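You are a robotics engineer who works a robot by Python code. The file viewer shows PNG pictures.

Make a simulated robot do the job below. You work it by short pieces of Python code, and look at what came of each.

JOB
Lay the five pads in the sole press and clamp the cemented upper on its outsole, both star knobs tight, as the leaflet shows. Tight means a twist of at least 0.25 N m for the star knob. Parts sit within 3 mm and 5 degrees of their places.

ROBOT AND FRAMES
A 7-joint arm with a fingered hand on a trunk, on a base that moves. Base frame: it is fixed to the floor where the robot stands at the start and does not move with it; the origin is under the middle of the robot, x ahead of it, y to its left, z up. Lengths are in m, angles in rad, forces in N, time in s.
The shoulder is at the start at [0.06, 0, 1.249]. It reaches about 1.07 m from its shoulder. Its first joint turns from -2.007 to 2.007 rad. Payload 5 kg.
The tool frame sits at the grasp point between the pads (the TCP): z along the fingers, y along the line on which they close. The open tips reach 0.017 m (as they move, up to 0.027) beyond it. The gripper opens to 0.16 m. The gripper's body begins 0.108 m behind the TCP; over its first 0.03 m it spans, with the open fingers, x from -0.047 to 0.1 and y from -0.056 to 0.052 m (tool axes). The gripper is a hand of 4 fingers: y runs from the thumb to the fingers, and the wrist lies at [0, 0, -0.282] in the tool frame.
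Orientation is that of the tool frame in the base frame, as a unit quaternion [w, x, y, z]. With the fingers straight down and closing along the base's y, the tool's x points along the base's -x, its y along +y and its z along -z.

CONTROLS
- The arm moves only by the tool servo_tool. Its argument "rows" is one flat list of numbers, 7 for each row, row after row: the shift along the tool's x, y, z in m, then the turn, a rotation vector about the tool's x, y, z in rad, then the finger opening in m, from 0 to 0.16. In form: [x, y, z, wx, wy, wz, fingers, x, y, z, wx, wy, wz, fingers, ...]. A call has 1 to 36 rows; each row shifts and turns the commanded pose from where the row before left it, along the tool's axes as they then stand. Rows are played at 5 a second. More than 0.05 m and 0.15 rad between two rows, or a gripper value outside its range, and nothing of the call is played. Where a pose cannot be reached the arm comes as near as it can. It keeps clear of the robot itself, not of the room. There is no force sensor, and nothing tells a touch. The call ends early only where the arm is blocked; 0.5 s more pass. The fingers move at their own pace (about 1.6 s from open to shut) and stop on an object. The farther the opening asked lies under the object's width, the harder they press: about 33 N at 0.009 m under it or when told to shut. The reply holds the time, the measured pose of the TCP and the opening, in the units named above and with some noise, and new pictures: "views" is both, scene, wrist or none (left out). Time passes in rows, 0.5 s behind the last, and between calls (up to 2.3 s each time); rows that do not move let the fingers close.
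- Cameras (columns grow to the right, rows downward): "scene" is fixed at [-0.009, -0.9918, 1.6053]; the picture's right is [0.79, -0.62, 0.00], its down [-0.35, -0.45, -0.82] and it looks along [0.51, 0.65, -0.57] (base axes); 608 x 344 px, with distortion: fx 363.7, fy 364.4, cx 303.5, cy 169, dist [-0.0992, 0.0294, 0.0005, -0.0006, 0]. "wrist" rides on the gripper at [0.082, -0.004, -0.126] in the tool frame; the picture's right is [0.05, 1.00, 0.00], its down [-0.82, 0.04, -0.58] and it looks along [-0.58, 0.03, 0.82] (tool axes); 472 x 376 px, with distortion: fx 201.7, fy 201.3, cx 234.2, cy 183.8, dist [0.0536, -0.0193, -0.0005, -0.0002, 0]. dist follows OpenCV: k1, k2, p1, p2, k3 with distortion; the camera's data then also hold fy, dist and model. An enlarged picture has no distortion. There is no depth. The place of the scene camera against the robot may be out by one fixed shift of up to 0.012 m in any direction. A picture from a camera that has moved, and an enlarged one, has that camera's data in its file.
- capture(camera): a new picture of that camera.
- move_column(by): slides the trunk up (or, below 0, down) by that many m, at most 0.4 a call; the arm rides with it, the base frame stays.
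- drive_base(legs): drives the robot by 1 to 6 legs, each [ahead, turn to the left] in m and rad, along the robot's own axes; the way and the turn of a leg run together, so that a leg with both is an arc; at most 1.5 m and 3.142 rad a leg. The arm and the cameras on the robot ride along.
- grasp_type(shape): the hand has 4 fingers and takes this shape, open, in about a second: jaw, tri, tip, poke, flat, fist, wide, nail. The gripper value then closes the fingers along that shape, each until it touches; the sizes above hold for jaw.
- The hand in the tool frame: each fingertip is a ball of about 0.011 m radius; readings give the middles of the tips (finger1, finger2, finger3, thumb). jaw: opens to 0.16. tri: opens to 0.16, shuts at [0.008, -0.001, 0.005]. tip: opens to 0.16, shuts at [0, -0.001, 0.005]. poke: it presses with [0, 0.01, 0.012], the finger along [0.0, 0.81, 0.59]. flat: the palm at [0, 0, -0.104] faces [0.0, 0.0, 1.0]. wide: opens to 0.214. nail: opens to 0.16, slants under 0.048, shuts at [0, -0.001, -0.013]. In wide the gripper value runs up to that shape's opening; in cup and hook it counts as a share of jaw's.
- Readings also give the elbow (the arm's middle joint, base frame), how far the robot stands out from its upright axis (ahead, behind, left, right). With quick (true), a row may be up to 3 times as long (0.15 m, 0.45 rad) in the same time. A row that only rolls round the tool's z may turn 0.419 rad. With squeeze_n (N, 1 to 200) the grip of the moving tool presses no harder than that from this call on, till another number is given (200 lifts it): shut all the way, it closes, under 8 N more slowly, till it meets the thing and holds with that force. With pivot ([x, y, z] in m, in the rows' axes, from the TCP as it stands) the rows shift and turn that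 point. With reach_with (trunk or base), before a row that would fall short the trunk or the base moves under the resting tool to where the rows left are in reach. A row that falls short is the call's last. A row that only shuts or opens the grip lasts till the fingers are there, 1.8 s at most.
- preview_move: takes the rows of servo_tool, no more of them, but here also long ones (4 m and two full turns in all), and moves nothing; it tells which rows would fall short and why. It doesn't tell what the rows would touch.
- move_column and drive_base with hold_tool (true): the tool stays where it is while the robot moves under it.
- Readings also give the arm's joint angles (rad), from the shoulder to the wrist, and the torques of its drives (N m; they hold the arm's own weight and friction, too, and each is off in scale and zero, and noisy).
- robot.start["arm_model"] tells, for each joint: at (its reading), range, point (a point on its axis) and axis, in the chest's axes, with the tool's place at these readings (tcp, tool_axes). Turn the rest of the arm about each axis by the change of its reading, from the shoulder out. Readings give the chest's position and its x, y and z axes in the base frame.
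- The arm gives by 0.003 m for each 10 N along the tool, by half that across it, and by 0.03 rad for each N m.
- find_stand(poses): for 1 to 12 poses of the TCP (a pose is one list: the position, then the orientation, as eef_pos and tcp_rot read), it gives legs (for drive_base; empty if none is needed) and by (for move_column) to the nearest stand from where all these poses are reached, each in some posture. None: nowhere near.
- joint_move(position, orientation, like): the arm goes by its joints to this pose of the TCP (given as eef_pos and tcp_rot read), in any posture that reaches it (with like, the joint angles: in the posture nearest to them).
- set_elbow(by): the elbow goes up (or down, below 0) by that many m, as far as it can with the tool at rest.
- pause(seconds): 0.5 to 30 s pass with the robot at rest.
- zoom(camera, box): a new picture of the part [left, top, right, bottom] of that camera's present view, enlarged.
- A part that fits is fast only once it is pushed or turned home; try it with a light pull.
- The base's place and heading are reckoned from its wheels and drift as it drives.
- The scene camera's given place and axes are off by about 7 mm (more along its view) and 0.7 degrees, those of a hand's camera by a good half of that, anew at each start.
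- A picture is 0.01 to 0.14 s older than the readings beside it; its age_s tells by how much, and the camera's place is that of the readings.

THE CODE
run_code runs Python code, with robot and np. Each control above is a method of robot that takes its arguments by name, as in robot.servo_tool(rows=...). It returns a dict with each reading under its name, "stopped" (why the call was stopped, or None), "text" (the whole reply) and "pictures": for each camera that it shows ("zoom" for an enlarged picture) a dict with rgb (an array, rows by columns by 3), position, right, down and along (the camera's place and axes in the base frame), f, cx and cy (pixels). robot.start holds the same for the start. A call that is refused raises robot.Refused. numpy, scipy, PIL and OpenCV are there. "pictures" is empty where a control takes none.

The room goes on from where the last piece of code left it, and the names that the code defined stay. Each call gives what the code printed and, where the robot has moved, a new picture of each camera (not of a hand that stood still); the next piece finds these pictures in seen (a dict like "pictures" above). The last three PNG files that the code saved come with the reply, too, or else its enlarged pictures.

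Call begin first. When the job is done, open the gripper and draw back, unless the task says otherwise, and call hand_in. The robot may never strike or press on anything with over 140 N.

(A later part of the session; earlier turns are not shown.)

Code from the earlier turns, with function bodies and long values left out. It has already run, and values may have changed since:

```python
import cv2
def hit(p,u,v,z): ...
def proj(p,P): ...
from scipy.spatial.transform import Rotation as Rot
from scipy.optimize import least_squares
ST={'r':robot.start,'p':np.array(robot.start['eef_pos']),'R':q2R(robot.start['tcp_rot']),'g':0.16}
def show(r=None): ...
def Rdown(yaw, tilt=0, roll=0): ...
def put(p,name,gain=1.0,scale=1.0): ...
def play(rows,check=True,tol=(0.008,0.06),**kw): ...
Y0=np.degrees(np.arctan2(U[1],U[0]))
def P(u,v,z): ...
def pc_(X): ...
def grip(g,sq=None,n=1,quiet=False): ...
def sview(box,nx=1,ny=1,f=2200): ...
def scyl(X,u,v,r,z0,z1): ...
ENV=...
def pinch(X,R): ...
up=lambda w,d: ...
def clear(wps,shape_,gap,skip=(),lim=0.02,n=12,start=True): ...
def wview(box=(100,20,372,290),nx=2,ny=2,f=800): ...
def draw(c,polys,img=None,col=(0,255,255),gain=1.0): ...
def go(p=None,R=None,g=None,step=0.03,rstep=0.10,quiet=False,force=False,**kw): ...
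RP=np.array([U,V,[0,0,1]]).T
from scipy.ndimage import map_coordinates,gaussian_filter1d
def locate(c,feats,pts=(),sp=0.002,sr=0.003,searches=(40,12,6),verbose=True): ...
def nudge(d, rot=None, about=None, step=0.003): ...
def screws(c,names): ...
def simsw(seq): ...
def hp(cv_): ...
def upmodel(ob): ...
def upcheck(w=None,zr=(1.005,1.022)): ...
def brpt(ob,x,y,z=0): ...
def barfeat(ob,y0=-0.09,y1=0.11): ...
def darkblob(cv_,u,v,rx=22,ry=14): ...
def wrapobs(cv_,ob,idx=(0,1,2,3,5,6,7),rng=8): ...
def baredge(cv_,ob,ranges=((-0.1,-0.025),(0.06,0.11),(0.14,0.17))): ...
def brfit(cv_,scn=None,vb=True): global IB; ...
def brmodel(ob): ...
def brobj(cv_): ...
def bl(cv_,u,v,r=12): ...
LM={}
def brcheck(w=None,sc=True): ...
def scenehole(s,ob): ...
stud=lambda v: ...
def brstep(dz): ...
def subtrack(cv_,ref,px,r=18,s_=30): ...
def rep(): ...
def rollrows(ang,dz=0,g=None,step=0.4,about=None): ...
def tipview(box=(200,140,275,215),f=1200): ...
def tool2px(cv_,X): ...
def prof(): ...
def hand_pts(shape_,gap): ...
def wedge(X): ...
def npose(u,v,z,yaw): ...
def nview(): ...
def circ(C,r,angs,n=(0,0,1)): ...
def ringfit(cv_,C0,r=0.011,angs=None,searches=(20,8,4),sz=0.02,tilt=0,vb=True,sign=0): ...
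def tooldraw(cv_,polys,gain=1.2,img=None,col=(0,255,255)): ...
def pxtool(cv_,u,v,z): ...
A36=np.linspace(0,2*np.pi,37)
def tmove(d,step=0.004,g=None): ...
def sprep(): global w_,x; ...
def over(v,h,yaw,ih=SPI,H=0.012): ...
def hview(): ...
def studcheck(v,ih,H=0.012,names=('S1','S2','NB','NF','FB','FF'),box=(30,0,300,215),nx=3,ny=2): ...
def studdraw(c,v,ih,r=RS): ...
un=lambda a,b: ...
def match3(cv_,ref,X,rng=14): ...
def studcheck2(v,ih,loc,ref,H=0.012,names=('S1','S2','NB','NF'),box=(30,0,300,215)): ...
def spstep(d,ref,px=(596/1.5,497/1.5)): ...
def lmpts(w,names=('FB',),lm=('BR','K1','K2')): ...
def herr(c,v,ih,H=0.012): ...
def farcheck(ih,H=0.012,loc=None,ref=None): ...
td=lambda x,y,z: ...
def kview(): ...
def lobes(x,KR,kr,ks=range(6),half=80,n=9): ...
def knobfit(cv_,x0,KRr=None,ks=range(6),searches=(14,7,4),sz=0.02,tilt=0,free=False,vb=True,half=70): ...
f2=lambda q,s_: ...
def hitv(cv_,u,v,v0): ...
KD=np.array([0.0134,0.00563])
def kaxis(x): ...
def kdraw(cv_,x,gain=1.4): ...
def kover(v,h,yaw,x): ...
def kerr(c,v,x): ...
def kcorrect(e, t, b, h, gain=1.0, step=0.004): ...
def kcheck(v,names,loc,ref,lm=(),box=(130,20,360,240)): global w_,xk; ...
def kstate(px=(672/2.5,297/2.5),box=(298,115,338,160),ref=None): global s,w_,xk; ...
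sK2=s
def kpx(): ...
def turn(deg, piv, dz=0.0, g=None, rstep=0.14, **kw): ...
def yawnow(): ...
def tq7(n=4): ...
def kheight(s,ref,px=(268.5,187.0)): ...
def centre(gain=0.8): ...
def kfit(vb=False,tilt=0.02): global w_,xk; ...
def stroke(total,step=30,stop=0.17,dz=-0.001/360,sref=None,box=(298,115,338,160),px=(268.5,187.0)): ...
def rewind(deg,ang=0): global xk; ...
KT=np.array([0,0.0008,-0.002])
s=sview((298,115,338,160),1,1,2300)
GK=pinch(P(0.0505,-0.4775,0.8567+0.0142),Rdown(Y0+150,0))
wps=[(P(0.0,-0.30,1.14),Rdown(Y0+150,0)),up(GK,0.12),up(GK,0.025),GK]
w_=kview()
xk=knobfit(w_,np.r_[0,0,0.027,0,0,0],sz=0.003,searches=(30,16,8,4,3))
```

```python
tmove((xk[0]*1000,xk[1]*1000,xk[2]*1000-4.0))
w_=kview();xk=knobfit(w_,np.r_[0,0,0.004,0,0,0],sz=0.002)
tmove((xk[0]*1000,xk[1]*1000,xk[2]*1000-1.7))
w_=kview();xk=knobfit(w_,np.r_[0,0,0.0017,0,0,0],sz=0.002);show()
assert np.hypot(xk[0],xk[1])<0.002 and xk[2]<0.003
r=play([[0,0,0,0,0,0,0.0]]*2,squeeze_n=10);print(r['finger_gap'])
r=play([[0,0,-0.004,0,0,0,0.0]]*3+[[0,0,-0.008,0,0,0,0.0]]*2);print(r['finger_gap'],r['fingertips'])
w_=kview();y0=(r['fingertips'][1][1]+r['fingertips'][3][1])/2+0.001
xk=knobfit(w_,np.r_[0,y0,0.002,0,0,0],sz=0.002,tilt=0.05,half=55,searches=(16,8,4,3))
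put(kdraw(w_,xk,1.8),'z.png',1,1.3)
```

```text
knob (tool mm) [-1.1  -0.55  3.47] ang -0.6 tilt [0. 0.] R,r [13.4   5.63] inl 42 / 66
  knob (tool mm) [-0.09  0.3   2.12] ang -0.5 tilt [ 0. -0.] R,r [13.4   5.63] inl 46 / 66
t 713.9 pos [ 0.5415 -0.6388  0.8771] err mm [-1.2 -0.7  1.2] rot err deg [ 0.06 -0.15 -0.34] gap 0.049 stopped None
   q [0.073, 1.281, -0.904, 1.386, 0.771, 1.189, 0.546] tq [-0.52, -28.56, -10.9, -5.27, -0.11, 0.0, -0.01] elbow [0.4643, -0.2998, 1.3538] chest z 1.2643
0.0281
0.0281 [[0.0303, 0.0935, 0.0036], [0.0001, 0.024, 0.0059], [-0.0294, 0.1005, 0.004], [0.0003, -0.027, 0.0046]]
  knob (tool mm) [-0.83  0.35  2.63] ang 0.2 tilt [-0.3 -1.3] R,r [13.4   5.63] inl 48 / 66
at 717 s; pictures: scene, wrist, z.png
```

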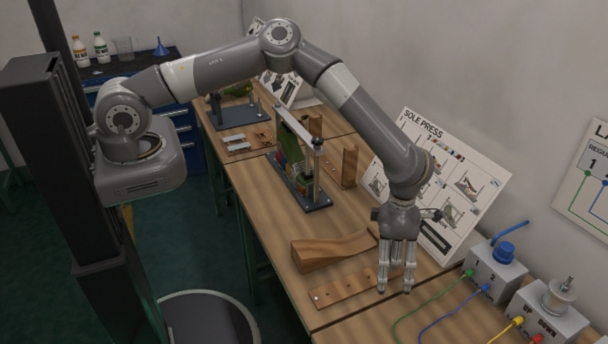

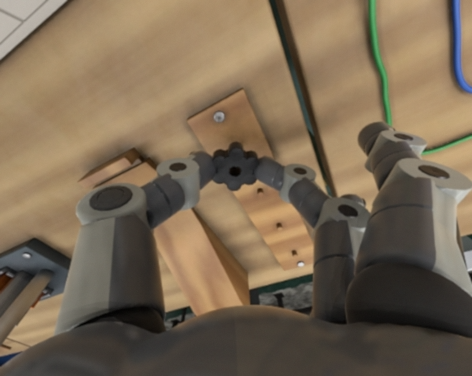

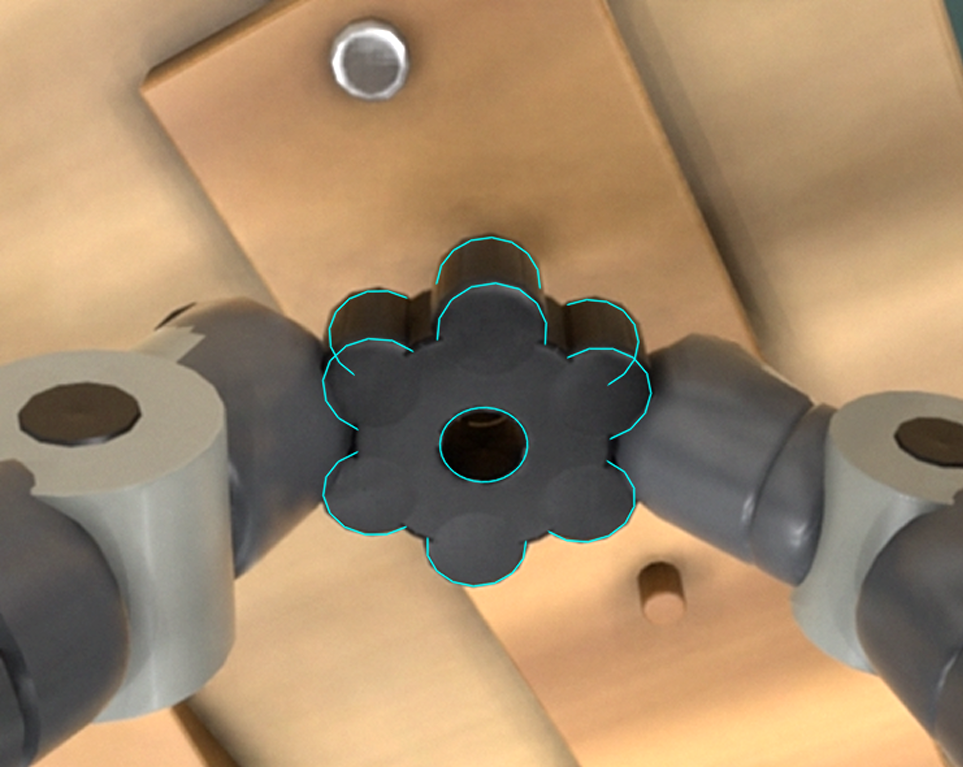

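```python
K2=kover(0.1552,0.046,405,xk);pm=P(-0.02,-0.28,1.18)
wps=[(P(0.035,-0.44,1.03),ST['R']),(pm,ST['R']),(pm,Rdown(Y0+270,0)),(P(-0.01,0.0,1.18),Rdown(Y0+360,0)),K2]
simsw(wps+[(K2[0]-[0,0,0.065],Rdown(Y0+y,0)) for y in (405,345,285,225,165,105)]);print(clear(wps,'tip',0.03,lim=0.04))
go(ST['p']+[0,0,0.03],step=0.01,quiet=True)
for w in wps[:4]: go(*w,step=0.03,rstep=0.14,quiet=True)
go(*K2,step=0.02)
w_=kview();xk=knobfit(w_,xk,sz=0.002,tilt=0.05,half=55,searches=(8,4,3))
w=wview((60,0,410,260),3,2,750);put(w,'w.png',1.2)
```

```text
[  35. -440. 1030.] [-0.08  1.   -1.04  1.56  0.55  1.34  0.54] sw 47 margin [1. 4.] q6 1.24
   [ -20. -280. 1180.] [-0.68  0.64 -1.38  1.88  0.26  1.43  0.74] sw 39 margin [0.68 4.  ] q6 1.34
   [ -20. -280. 1180.] [-0.35  0.33 -0.85  1.88 -0.06  1.24 -0.96] sw 15 margin [0.64 2.  ] q6 1.24
   [ -10.    0. 1180.] [-0.63  0.23 -0.45  1.92 -0.22  1.2  -1.78] sw 6 margin [0.52 2.  ] q6 1.19
   [  -0.  154. 1164.] [-0.68  0.39 -0.23  1.72 -0.22  1.25 -2.3 ] sw 5 margin [0.56 2.  ] q6 1.2
   [  -0.  154. 1099.] [-0.69  0.46 -0.22  1.79 -0.16  1.06 -2.24] sw 6 margin [0.72 7.  ] q6 1.06
   [  -0.  154. 1099.] [-0.87  0.49 -0.46  1.79 -0.02  1.08 -1.31] sw 12 margin [0.78 4.  ] q6 1.06
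   [  -0.  154. 1099.] [-1.06  0.56 -0.71  1.79  0.13  1.12 -0.4 ] sw 21 margin [0.78 4.  ] q6 1.08
   [  -0.  154. 1099.] [-1.24  0.67 -0.98  1.79  0.31  1.22  0.46] sw 32 margin [0.72 1.  ] q6 1.13
   [  -0.  154. 1099.] [-1.37  0.86 -1.24  1.79  0.49  1.39  1.28] sw 47 margin [0.58 1.  ] q6 1.23
   [  -0.  154. 1099.] [-1.43  1.09 -1.46  1.79  0.62  1.64  2.1 ] sw 64 margin [0.52 1.  ] q6 1.41
clear: {'table': (35.9, 'f1', 0, 0.0), 'board': (30.9, 'f2', 0, 0.0), 'kn2': (10.2, 'f2', 0, 0.0)}
0.010154727919489879
t 729.9 pos [ 0.632  -0.0099  1.1635] err mm [ 1.1  1.2 -0.1] rot err deg [-0.04 -0.69 -0.37] gap 0.0281 stopped None
   q [-0.684, 0.387, -0.227, 1.716, -0.225, 1.237, -2.286] tq [0.66, -21.87, -1.3, -10.71, 0.16, 0.11, -0.03] elbow [0.2817, -0.0899, 1.608] chest z 1.2629
   predicted [-0.67  0.39 -0.22  1.71 -0.23  1.25 -2.3 ]
  knob (tool mm) [-0.87  0.14  2.82] ang 0.4 tilt [-1.9 -0.6] R,r [13.4   5.63] inl 41 / 66
at 730 s; pictures: scene, wrist, w.png
```

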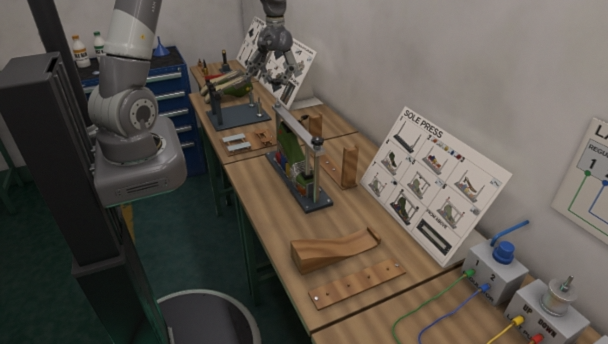

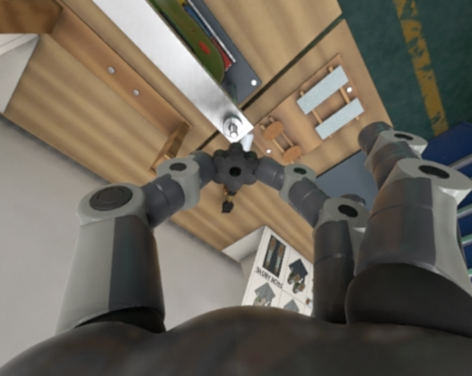

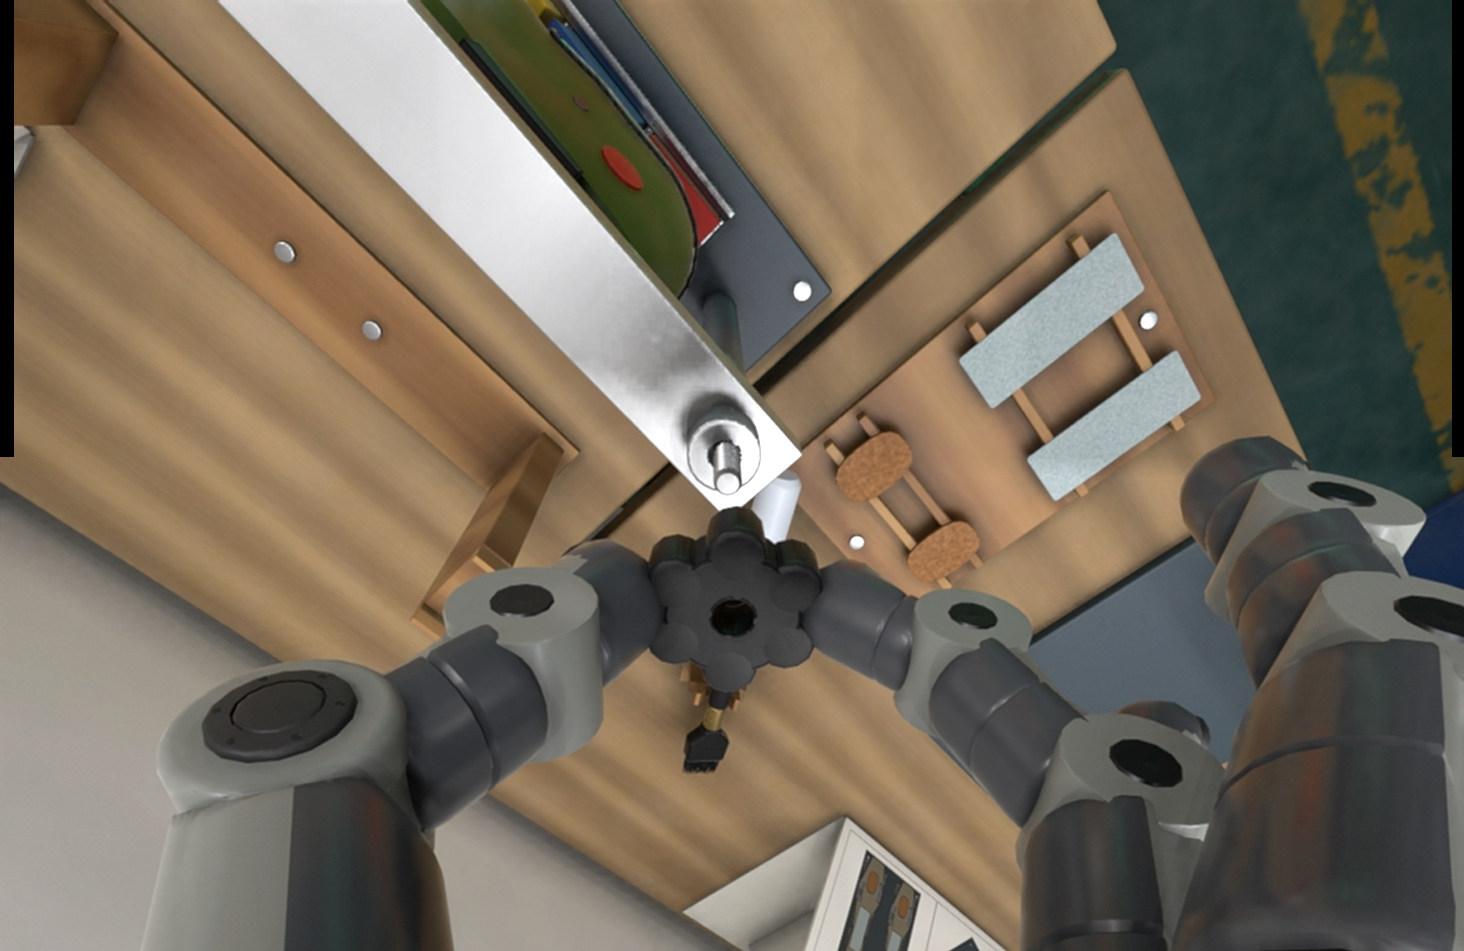

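```python
def knobfit2(cv_,x0,searches=(8,4,3),sz=0.002,tilt=0.05,vb=True):
    im=cv2.GaussianBlur(cv_['rgb'].astype(np.float32),(0,0),1.0);x=np.array(x0[:6],float);z0=x[2]
    arcs=[(3,-75,75,0),(2,0,75,0),(4,-75,0,0),(0,-70,70,1),(1,-85,-15,1),(5,15,85,1)]
    def pr(x,dr=0):
        Q=Rot.from_rotvec([-x[5],x[4],0]).as_matrix();L=[]
        for k,a0,a1,bt in arcs:
            a=x[3]+k*np.pi/3;t=a+np.radians(np.linspace(a0,a1,12));kr=KD[1]+dr
            L.append(np.c_[KD[0]*np.cos(a)+kr*np.cos(t),KD[0]*np.sin(a)+kr*np.sin(t),0*t+bt*0.0112])
        return tool2px(cv_,x[:3]+np.vstack(L)@Q.T)
    for se in searches:
        p0=pr(x);N=pr(x,0.0003)-p0;N/=np.linalg.norm(N,axis=1)[:,None]
        ts=np.arange(-se-2,se+2.1,0.25);Q=p0[:,None]+ts[None,:,None]*N[:,None]
        pf=np.stack([map_coordinates(im[...,k],[Q[...,1],Q[...,0]],order=1) for k in range(3)],-1)
        g=np.gradient(np.sqrt(pf.sum(2)),axis=1)[:,8:-8];d=ts[8:-8][g.argmax(1)];o=p0+d[:,None]*N
        def res(x): return np.r_[((pr(x)-o)*N).sum(1),(x[2]-z0)/sz,x[4:6]/tilt]
        s_=least_squares(res,x,x_scale=[.001,.001,.001,.01,.01,.01],loss='cauchy',f_scale=max(1.0,se/6));x=s_.x
    e=s_.fun[:len(p0)]
    if vb: print('  knob2 (tool mm)',np.round(x[:3]*1000,2),'ang %.1f'%np.degrees(x[3]),'tilt',np.round(np.degrees(x[4:6]),1),'inl',int((np.abs(e)<1.2).sum()),'/',len(e))
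    return np.r_[x,KD]
xk=knobfit2(w_,xk);put(kdraw(w_,xk,1.8),'k.png',1,1.3)
tipo=np.array([728.3,482.5]);pts=screws(w,('S1','S2','FF'))+[(P(0,0.1552,1.0975),tipo)]*3
c=locate(w,[],pts=pts,searches=(5,),sr=0.003);print([np.round(proj(c,X)[0]-o,1) for X,o in pts])
LM['OF']=hit(c,*bl(c,1148,320),0.8585);LM['OB']=hit(c,*bl(c,857,542),0.8585);print(np.round(pc_(LM['OF'])*1000,1),np.round(pc_(LM['OB'])*1000,1))
e,t,b=kerr(c,0.1552,xk);cref=c
BC=[hit(c,800,455,1.0665)];print([np.round(pc_(X)*1000,1) for X in BC])
a=draw(c,[circ(P(0,0.1552,1.0975),0.003,A36)]);put(a[400:520,670:790],'z.png',1,6)
```

```text
knob2 (tool mm) [-0.13  0.09  1.23] ang -0.5 tilt [ 2.1 -0. ] inl 70 / 72
  locate n 0 inl 1 med px 0.00 shift mm [ 0.28 -1.07  0.74] mrad [-1.8  0.8  0.1]
[array([ 0. , -0.1]), array([-0. ,  0.2]), array([ 0. , -0.4]), array([-0. ,  0.1]), array([-0. ,  0.1]), array([-0. ,  0.1])]
[-168.1  315.7  858.5] [ 27.5 315.7 858.5]
  knob bottom - stud tip (press mm) [ 1.2   1.03 47.96] tool axes [ -1.69   0.74 -47.95] axis tilt [-2.11 -0.69]
[array([ -14.4,  173.3, 1066.5])]
at 730 s; pictures: k.png, z.png
```

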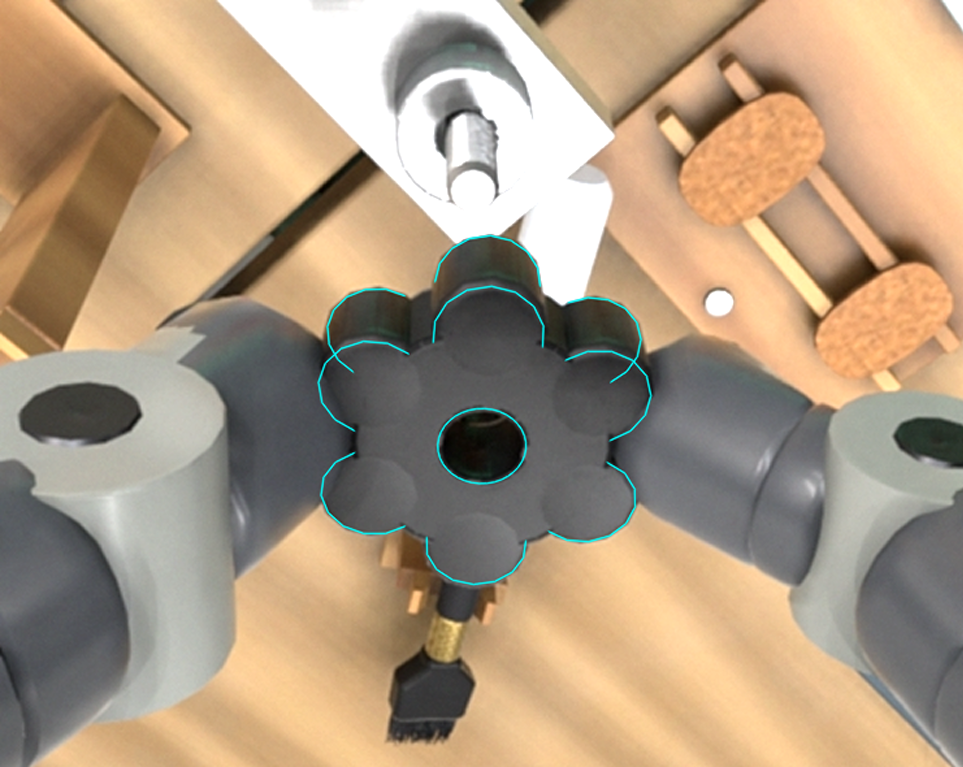

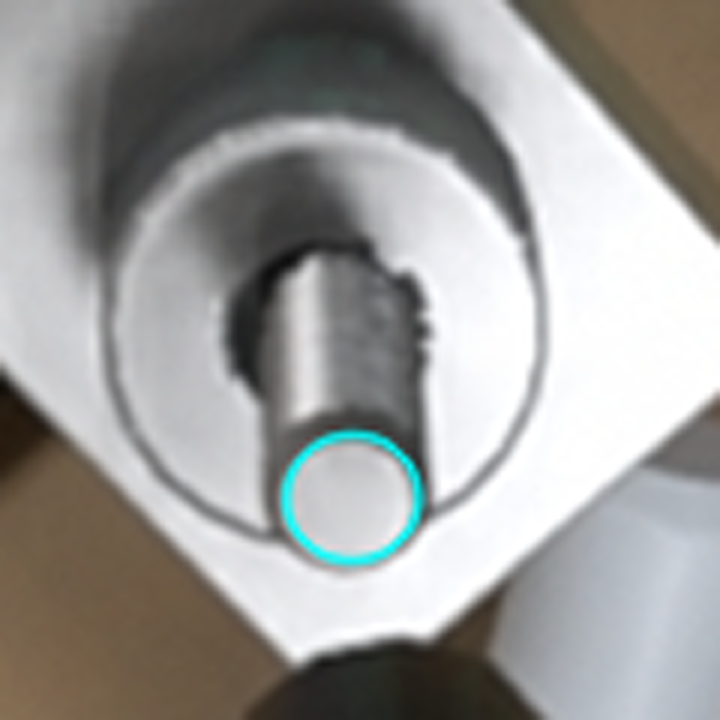

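```python
xk=np.r_[-0.0005,0.0001,0.002,0,0,-0.008,KD];xk2=xk.copy()
e,t,b=kerr(c,0.1552,xk);kcorrect(e,t,b,3.5,step=0.008)
def kcheck2():
    w=wview((70,0,380,230),3,2,750);pts=lmpts(w,('S1','S2','FF'),('OF','OB'));c=locate(w,[],pts=pts,searches=(5,),sr=0.003,verbose=False);print('  res',[np.round(proj(c,X)[0]-o,1) for X,o in pts])
    for X in BC:
        o,sc_=match3(c,cref,X,8);print('   local',np.round(o-proj(c,X)[0],1),round(sc_,2))
        if sc_>0.7: pts+=[(X,o)]*2
    c=locate(c,[],pts=pts,searches=(5,),sr=0.003,verbose=False);knobfit2(kview(),xk2)
    return (c,)+kerr(c,0.1552,xk2)
c,e,t,b=kcheck2()
FB_=(260,80,300,125);s=sview(FB_,1,1,2300)
a=draw(s,[[P(0,0.1552,1.10),P(0,0.1552,1.135)]],gain=1.5);put(a,'s.png',1,3)
a=draw(c,[circ(P(0,0.1552,1.0975),0.003,A36),circ(P(0,0.1552,1.0775),0.011,A36)],gain=1.2);u,v_=tool2px(c,[[0,0,0.02]])[0];put(cv2.getRectSubPix(a,(360,400),(float(u),float(v_))),'z.png',1,2.5)
```

```text
knob bottom - stud tip (press mm) [ 2.    1.67 47.18] tool axes [ -2.71   0.61 -47.17] axis tilt [-0.3   0.49]
  res [array([-0.7, -0.1]), array([-1.1,  0.6]), array([-1.6,  1.3]), array([-0.1,  3.1]), array([ 4.4, -5.9])]
   local [ 4.9 -1.6] 0.72
  knob2 (tool mm) [-0.24  0.07  1.54] ang -0.4 tilt [ 1.3 -0. ] inl 65 / 72
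  knob bottom - stud tip (press mm) [-0.62 -0.78  2.99] tool axes [ 1.02 -0.07 -2.98] axis tilt [-0.63 -0.18]
at 732 s; pictures: scene, wrist, s.png, z.png
```

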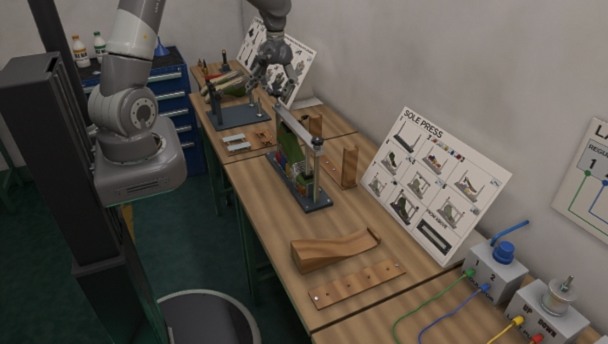

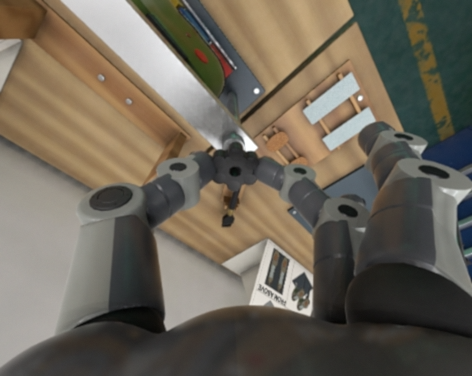

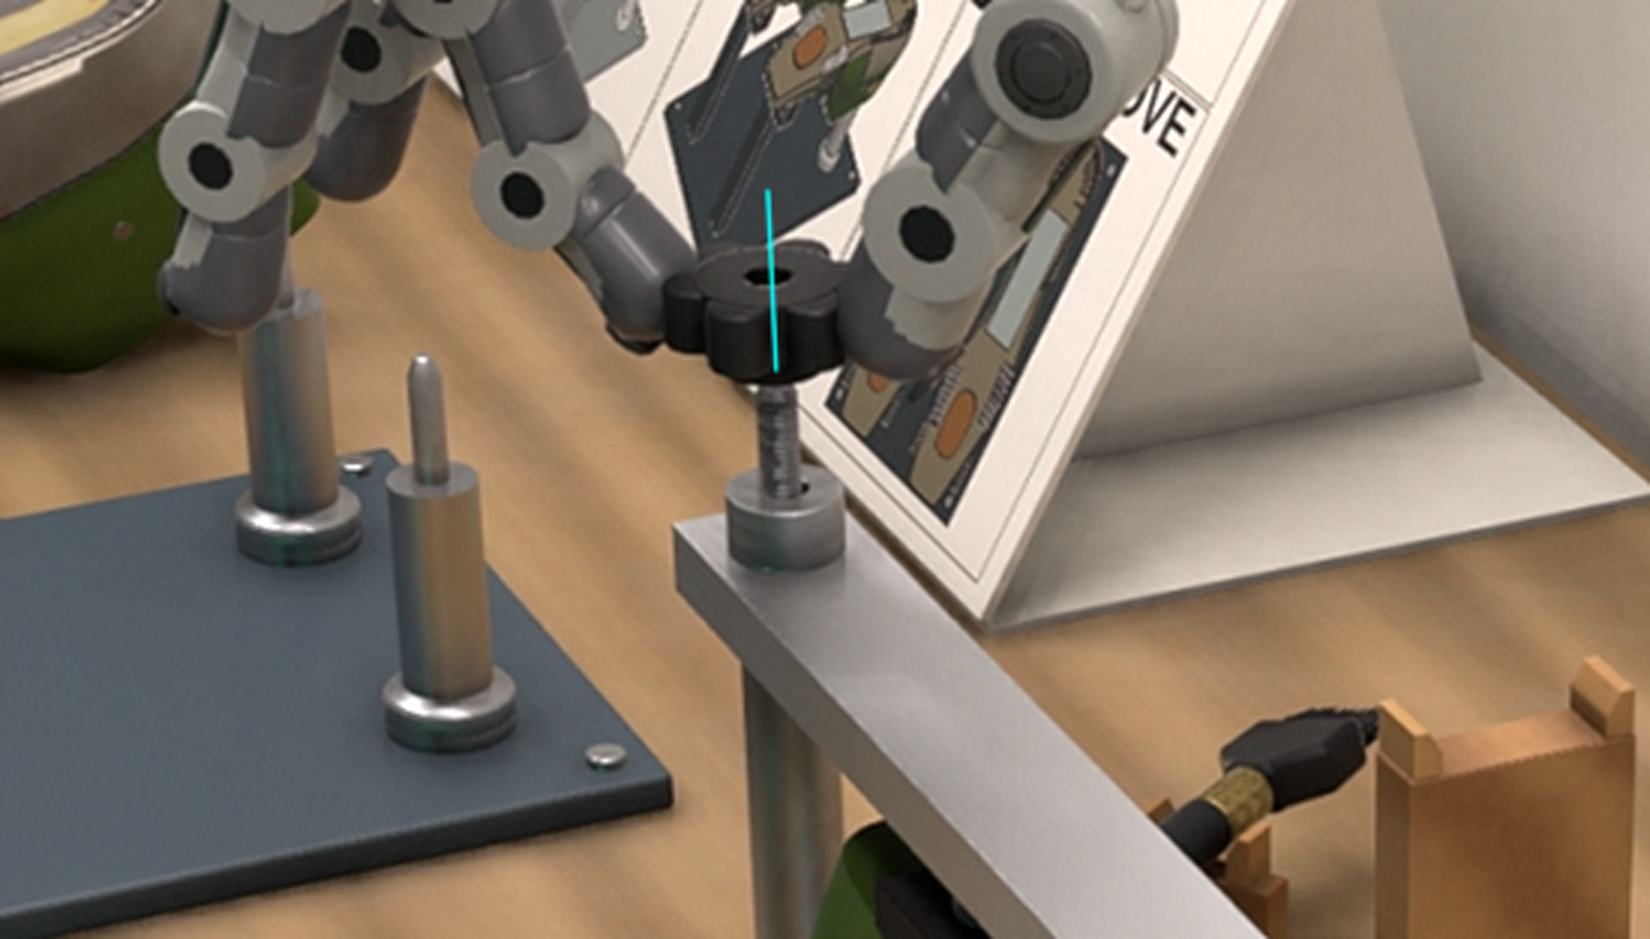

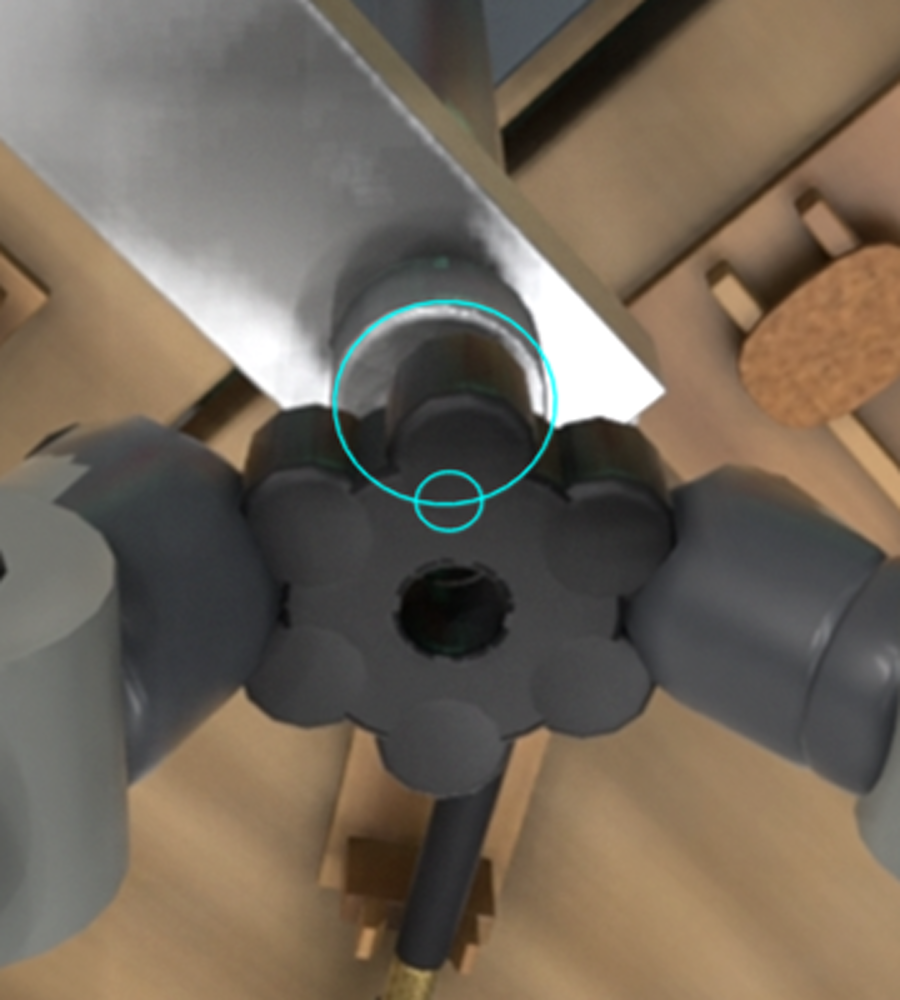

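```python
def kcheck2():
    w=wview((70,0,380,230),3,2,750);pts=lmpts(w,('S1','S2','FF'),('OF',));c=locate(w,[],pts=pts,searches=(5,),sr=0.003,verbose=False);print('  res',[np.round(proj(c,X)[0]-o,1) for X,o in pts])
    for X in BC:
        o,sc_=match3(c,cref,X,8);print('   local',np.round(o-proj(c,X)[0],1),round(sc_,2))
        if sc_>0.7: pts+=[(X,o)]*2
    c=locate(c,[],pts=pts,searches=(5,),sr=0.003,verbose=False);knobfit2(kview(),xk2)
    return (c,)+kerr(c,0.1552,xk2)
c,e,t,b=kcheck2()
lat=RP.T@np.cross(P(0,0.1552,1.1)-s['position'],[0,0,1]);lat/=np.linalg.norm(lat);print(lat,'wrist lateral',e@lat)
e2=e+lat*(-0.8-e@lat)*0.6;print(e2)
kcorrect(e2,t*0.5,b,0.5,step=0.002)
c,e,t,b=kcheck2()
s=sview(FB_,1,1,2300);sF0=s
a=draw(s,[[P(0,0.1552,1.10),P(0,0.1552,1.135)]],gain=1.5);put(a[40:220,170:350],'s.png',1,5)
```

```text
res [array([ 0.1, -0.1]), array([0. , 0.2]), array([-0.4, -0.4]), array([0.2, 0.4])]
   local [ 1.3 -1.4] 0.73
  knob2 (tool mm) [-0.2   0.06  1.42] ang -0.4 tilt [ 1.6 -0.1] inl 65 / 72
  knob bottom - stud tip (press mm) [-0.95 -1.52  3.94] tool axes [ 1.76 -0.36 -3.94] axis tilt [-0.45  0.08]
[ 0.9366 -0.3503  0.    ] wrist lateral -0.35516220425735756
[-1.1968 -1.4241  3.9418]
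  res [array([0.2, 0. ]), array([-0.1,  0.2]), array([-0.4, -0.5]), array([0.1, 0.3])]
   local [ 1.1 -1.4] 0.68
  knob2 (tool mm) [-0.35 -0.04  1.53] ang -0.7 tilt [2.  0.4] inl 66 / 72
  knob bottom - stud tip (press mm) [ 0.47 -0.32  0.04] tool axes [-0.1  -0.56 -0.04] axis tilt [ 0.02 -0.12]
at 733 s; pictures: scene, wrist, s.png
```

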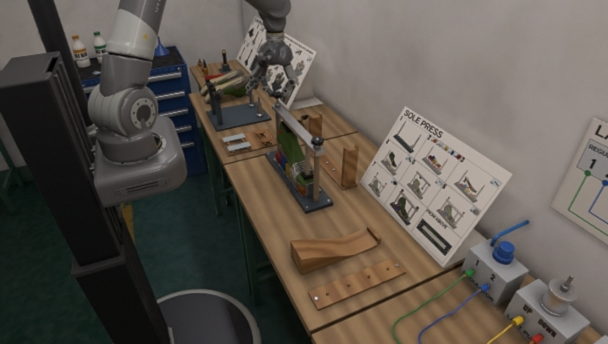

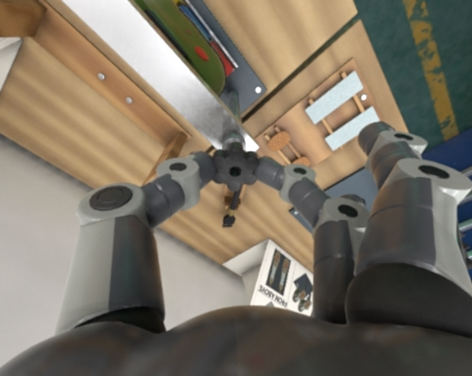

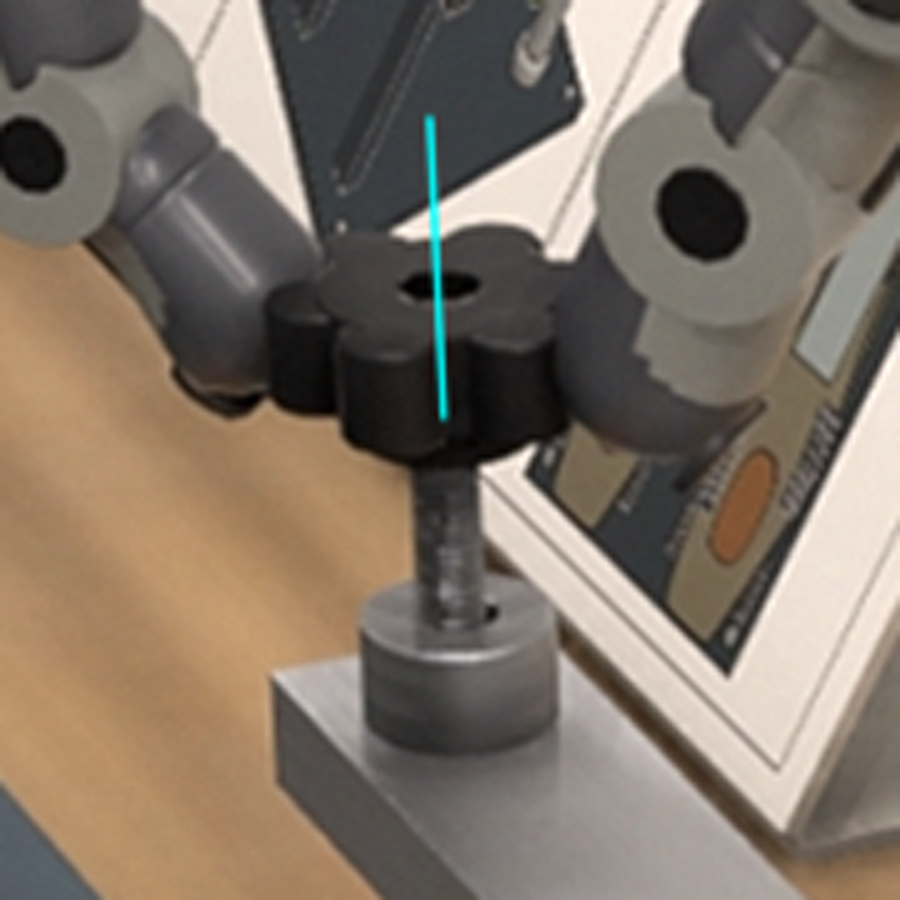

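```python
lobF=(170+390/5,40+350/5);ims=[];zz=0;last=0
def kF(ref=None):
    global s,w_
    w_=kview();x_=knobfit2(w_,xk2,vb=False);s=sview(FB_,1,1,2300);tr=subtrack(s,ref or sF0,lobF,11,40)
    print('cmd',round(zz,1),'knob down %.1f'%(tr[1]/1.72),tr,'in hand',np.round(x_[:3]*1000,1),np.round(np.degrees(x_[4:6]),1),'tq',ST['r']['joint torques'][1:]);return tr[1]/1.72
for d in[(-0.2,0.2,-2.5),(0,0,-2.5),(0,0,-4),(0,0,-4),(0,0,-2),(0,0,-1.5),(0,0,-1.3),(0,0,-1.3),(0,0,-1.3)]:
    nudge(d,step=0.002);zz-=d[2];k=kF()
    if zz-k>1.8: break
put(s['rgb'][60:240,170:350],'s.png',1.8,5);put(w_,'z.png',1.6,1.3)
```

```text
cmd 2.5 knob down 2.2 [0.12 3.8  0.99] in hand [-0.3  0.1  1.5] [ 1.9 -0.5] tq [-22.14, -1.18, -11.11, 0.14, 0.11, 0.03]
cmd 5.0 knob down 4.2 [0.26 7.19 0.99] in hand [-0.3  0.4  1.5] [ 3.  -2.1] tq [-22.31, -1.17, -10.48, 0.18, 0.0, 0.03]
cmd 9.0 knob down 8.4 [ 0.41 14.45  0.99] in hand [-0.3  0.2  1.6] [ 2.  -0.7] tq [-22.79, -1.13, -10.71, 0.16, -0.01, -0.02]
cmd 13.0 knob down 12.5 [ 0.09 21.44  0.99] in hand [-0.2  0.1  1.6] [ 0.8 -0.3] tq [-22.42, -0.9, -10.2, 0.11, 0.09, -0.01]
cmd 15.0 knob down 2.7 [5.51 4.7  0.91] in hand [-0.2 -0.   1.7] [1.3 0.3] tq [-22.98, -1.16, -10.87, 0.28, 0.03, -0.08]
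at 736 s; pictures: scene, wrist, s.png, z.png
```

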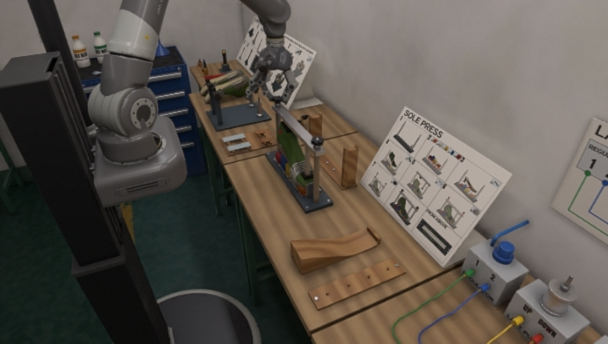

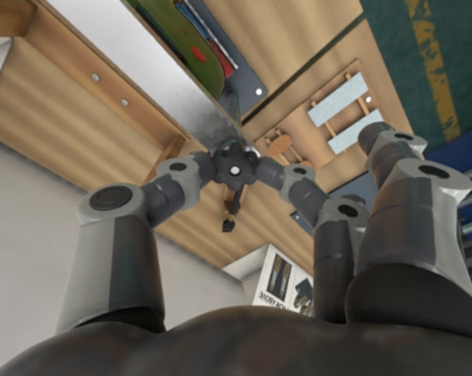

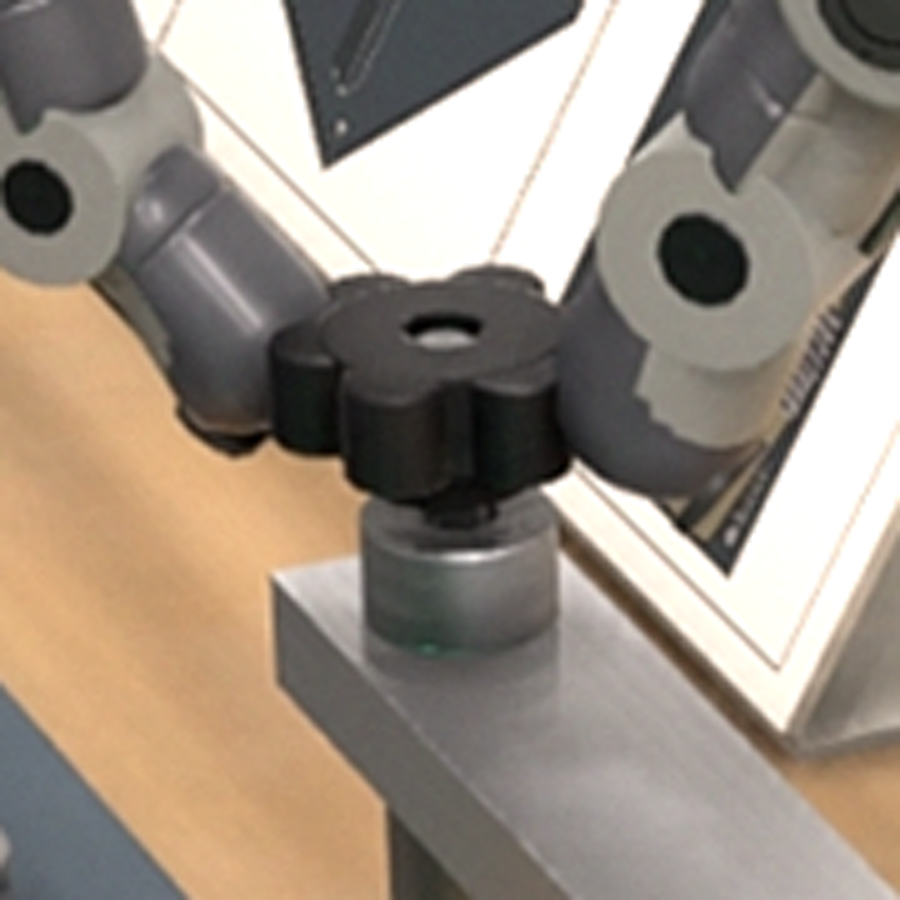

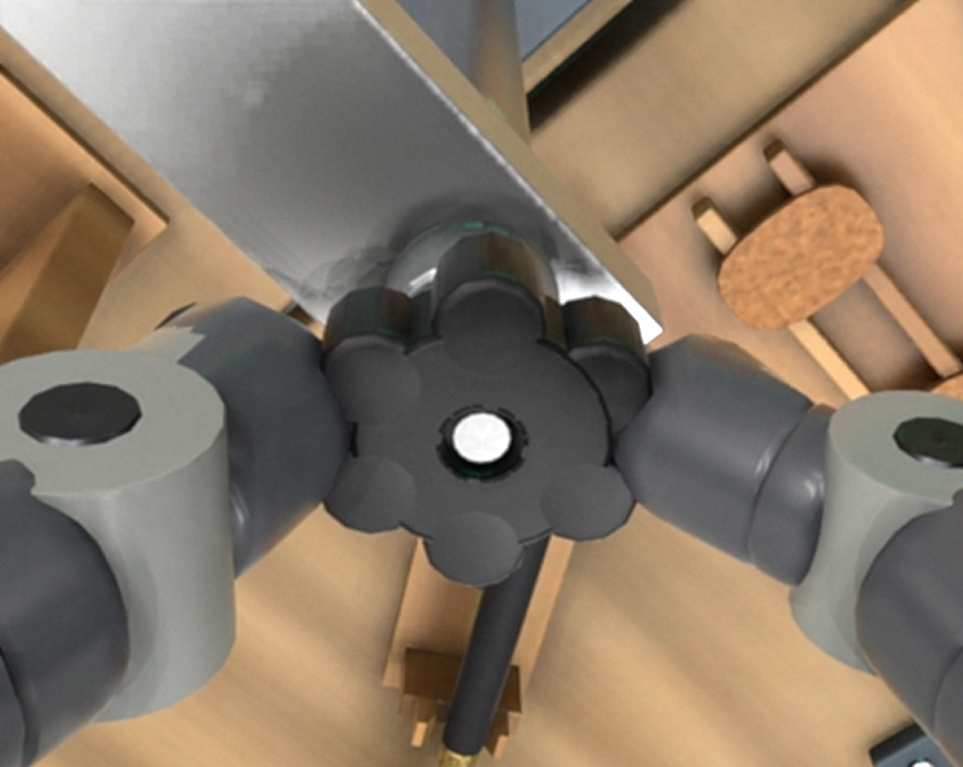

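```python
sF1=s;pxF=(170+400/5,60+470/5);zz=0
for i in range(3):
    nudge((0,0,-1.2),step=0.002);zz+=1.2;s=sview(FB_,1,1,2300);tr=subtrack(s,sF1,pxF,11,9);w_=kview();x_=knobfit2(w_,xk2,vb=False)
    print(zz,tr,'down %.1f'%(tr[1]/1.72),np.round(x_[:3]*1000,1),ST['r']['joint torques'][1:])
    if zz-tr[1]/1.72>1.1: break
sF2=s;put(s['rgb'][60:240,170:350],'s.png',1.8,5);put(w_,'z.png',1.6,1.3);show()
```

```text
1.2 [ 0.06 -0.    1.  ] down -0.0 [-0.1 -0.   1.5] [-22.67, -0.7, -10.59, 0.24, -0.12, -0.05]
t 736.7 pos [ 0.6306 -0.0096  1.1004] err mm [0.9 1.1 0.1] rot err deg [ 0.01 -0.36 -0.22] gap 0.0284 stopped None
   q [-0.702, 0.464, -0.243, 1.785, -0.143, 1.066, -2.25] tq [0.05, -22.67, -0.7, -10.59, 0.24, -0.12, -0.05] elbow [0.3025, -0.0717, 1.5958] chest z 1.2647
at 737 s; pictures: scene, wrist, s.png, z.png
```

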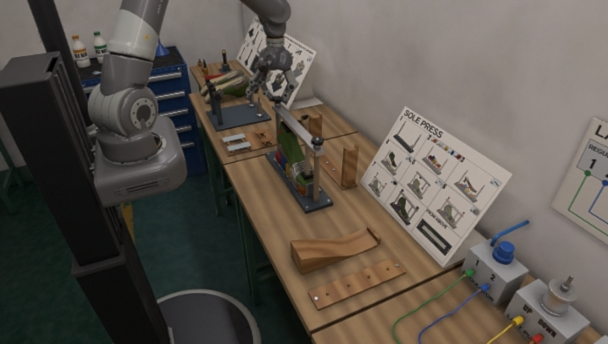

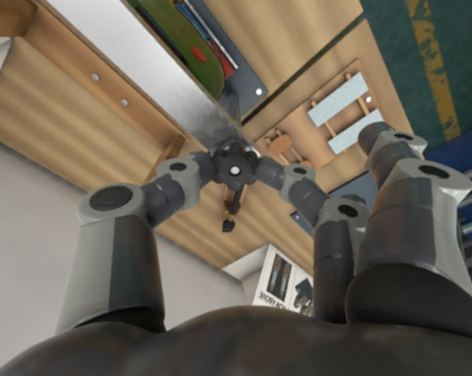

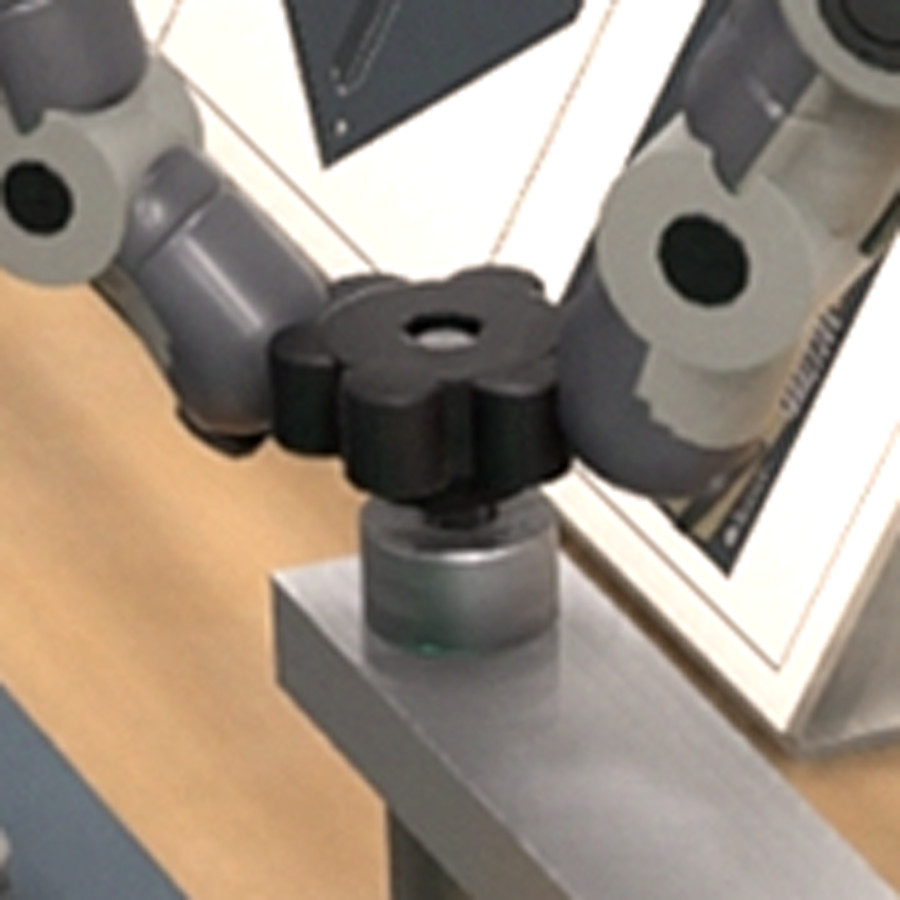

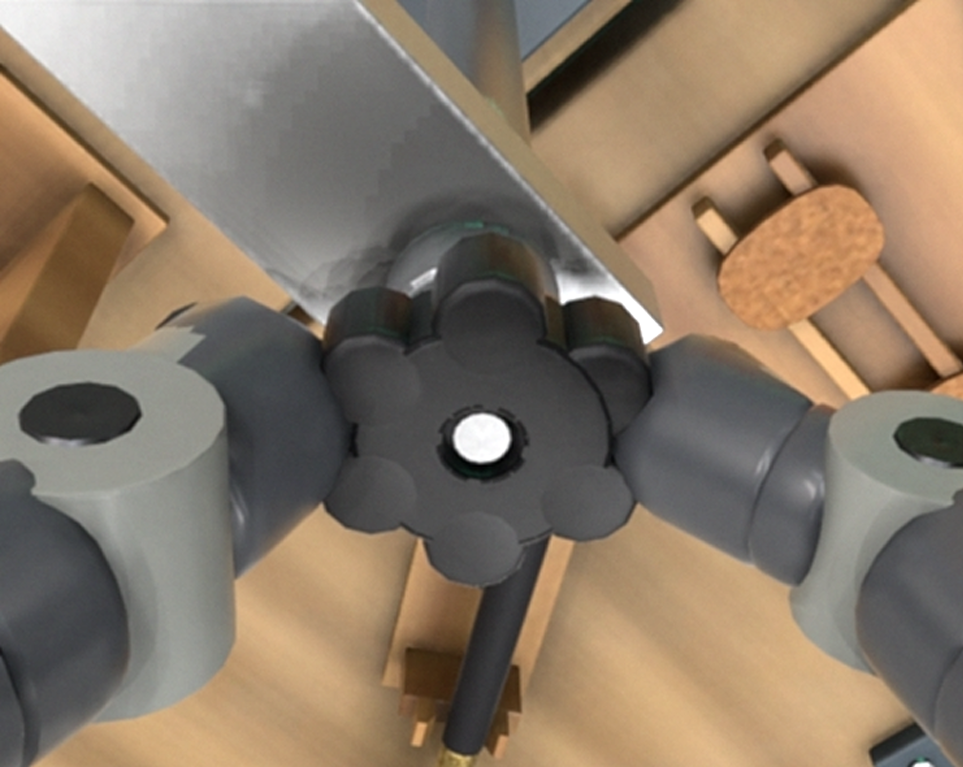

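```python
nudge((0,0,-0.6));xk=xk2.copy();xk[2]=0.0015
pxF=(170+445/5,60+470/5)
print(stroke(300,step=60,stop=0.22,sref=sF2,box=FB_,px=pxF,dz=-0.0012/360));put(kdraw(w_,xk,1.6),'z.png',1,1.3);s=sview(FB_,1,1,2300);put(s['rgb'][60:240,170:350],'s.png',1.8,5);show()
```

```text
60 yaw 345 gap 0.0287 tq567 [0.71, -0.43, 0.14] knob [-0.3 -0.2  2. ] ang -0.3 q7 -1.312 [-11.1   -3.06   0.27]
120 yaw 285 gap 0.0287 tq567 [0.88, -0.07, 0.08] knob [-0.4  0.   1.7] ang 0.4 q7 -0.4 [0.26 0.52 0.97]
180 yaw 225 gap 0.0287 tq567 [0.96, -0.25, 0.05] knob [-1.   0.1  2.5] ang -0.5 q7 0.473 [-0.12  0.76  0.97]
240 yaw 165 gap 0.0285 tq567 [0.45, -0.13, 0.08] knob [-2.   1.5  4.1] ang 1.5 q7 1.285 [-7.22 -5.75  0.1 ]
300 yaw 105 gap 0.0284 tq567 [-0.18, 0.01, 0.09] knob [-1.   1.1  3.5] ang 0.4 q7 2.093 [0.16 1.07 0.91]
(300, False)
t 746.7 pos [ 0.6308 -0.011   1.1007] err mm [ 0.6 -0.2  2. ] rot err deg [-0.07 -0.13 -0.54] gap 0.0284 stopped None
   q [-1.436, 1.108, -1.478, 1.782, 0.618, 1.674, 2.093] tq [0.52, -22.35, -14.55, -5.73, -0.18, 0.01, 0.09] elbow [0.2752, 0.1506, 1.4329] chest z 1.2649
at 747 s; pictures: scene, wrist, z.png, s.png
```

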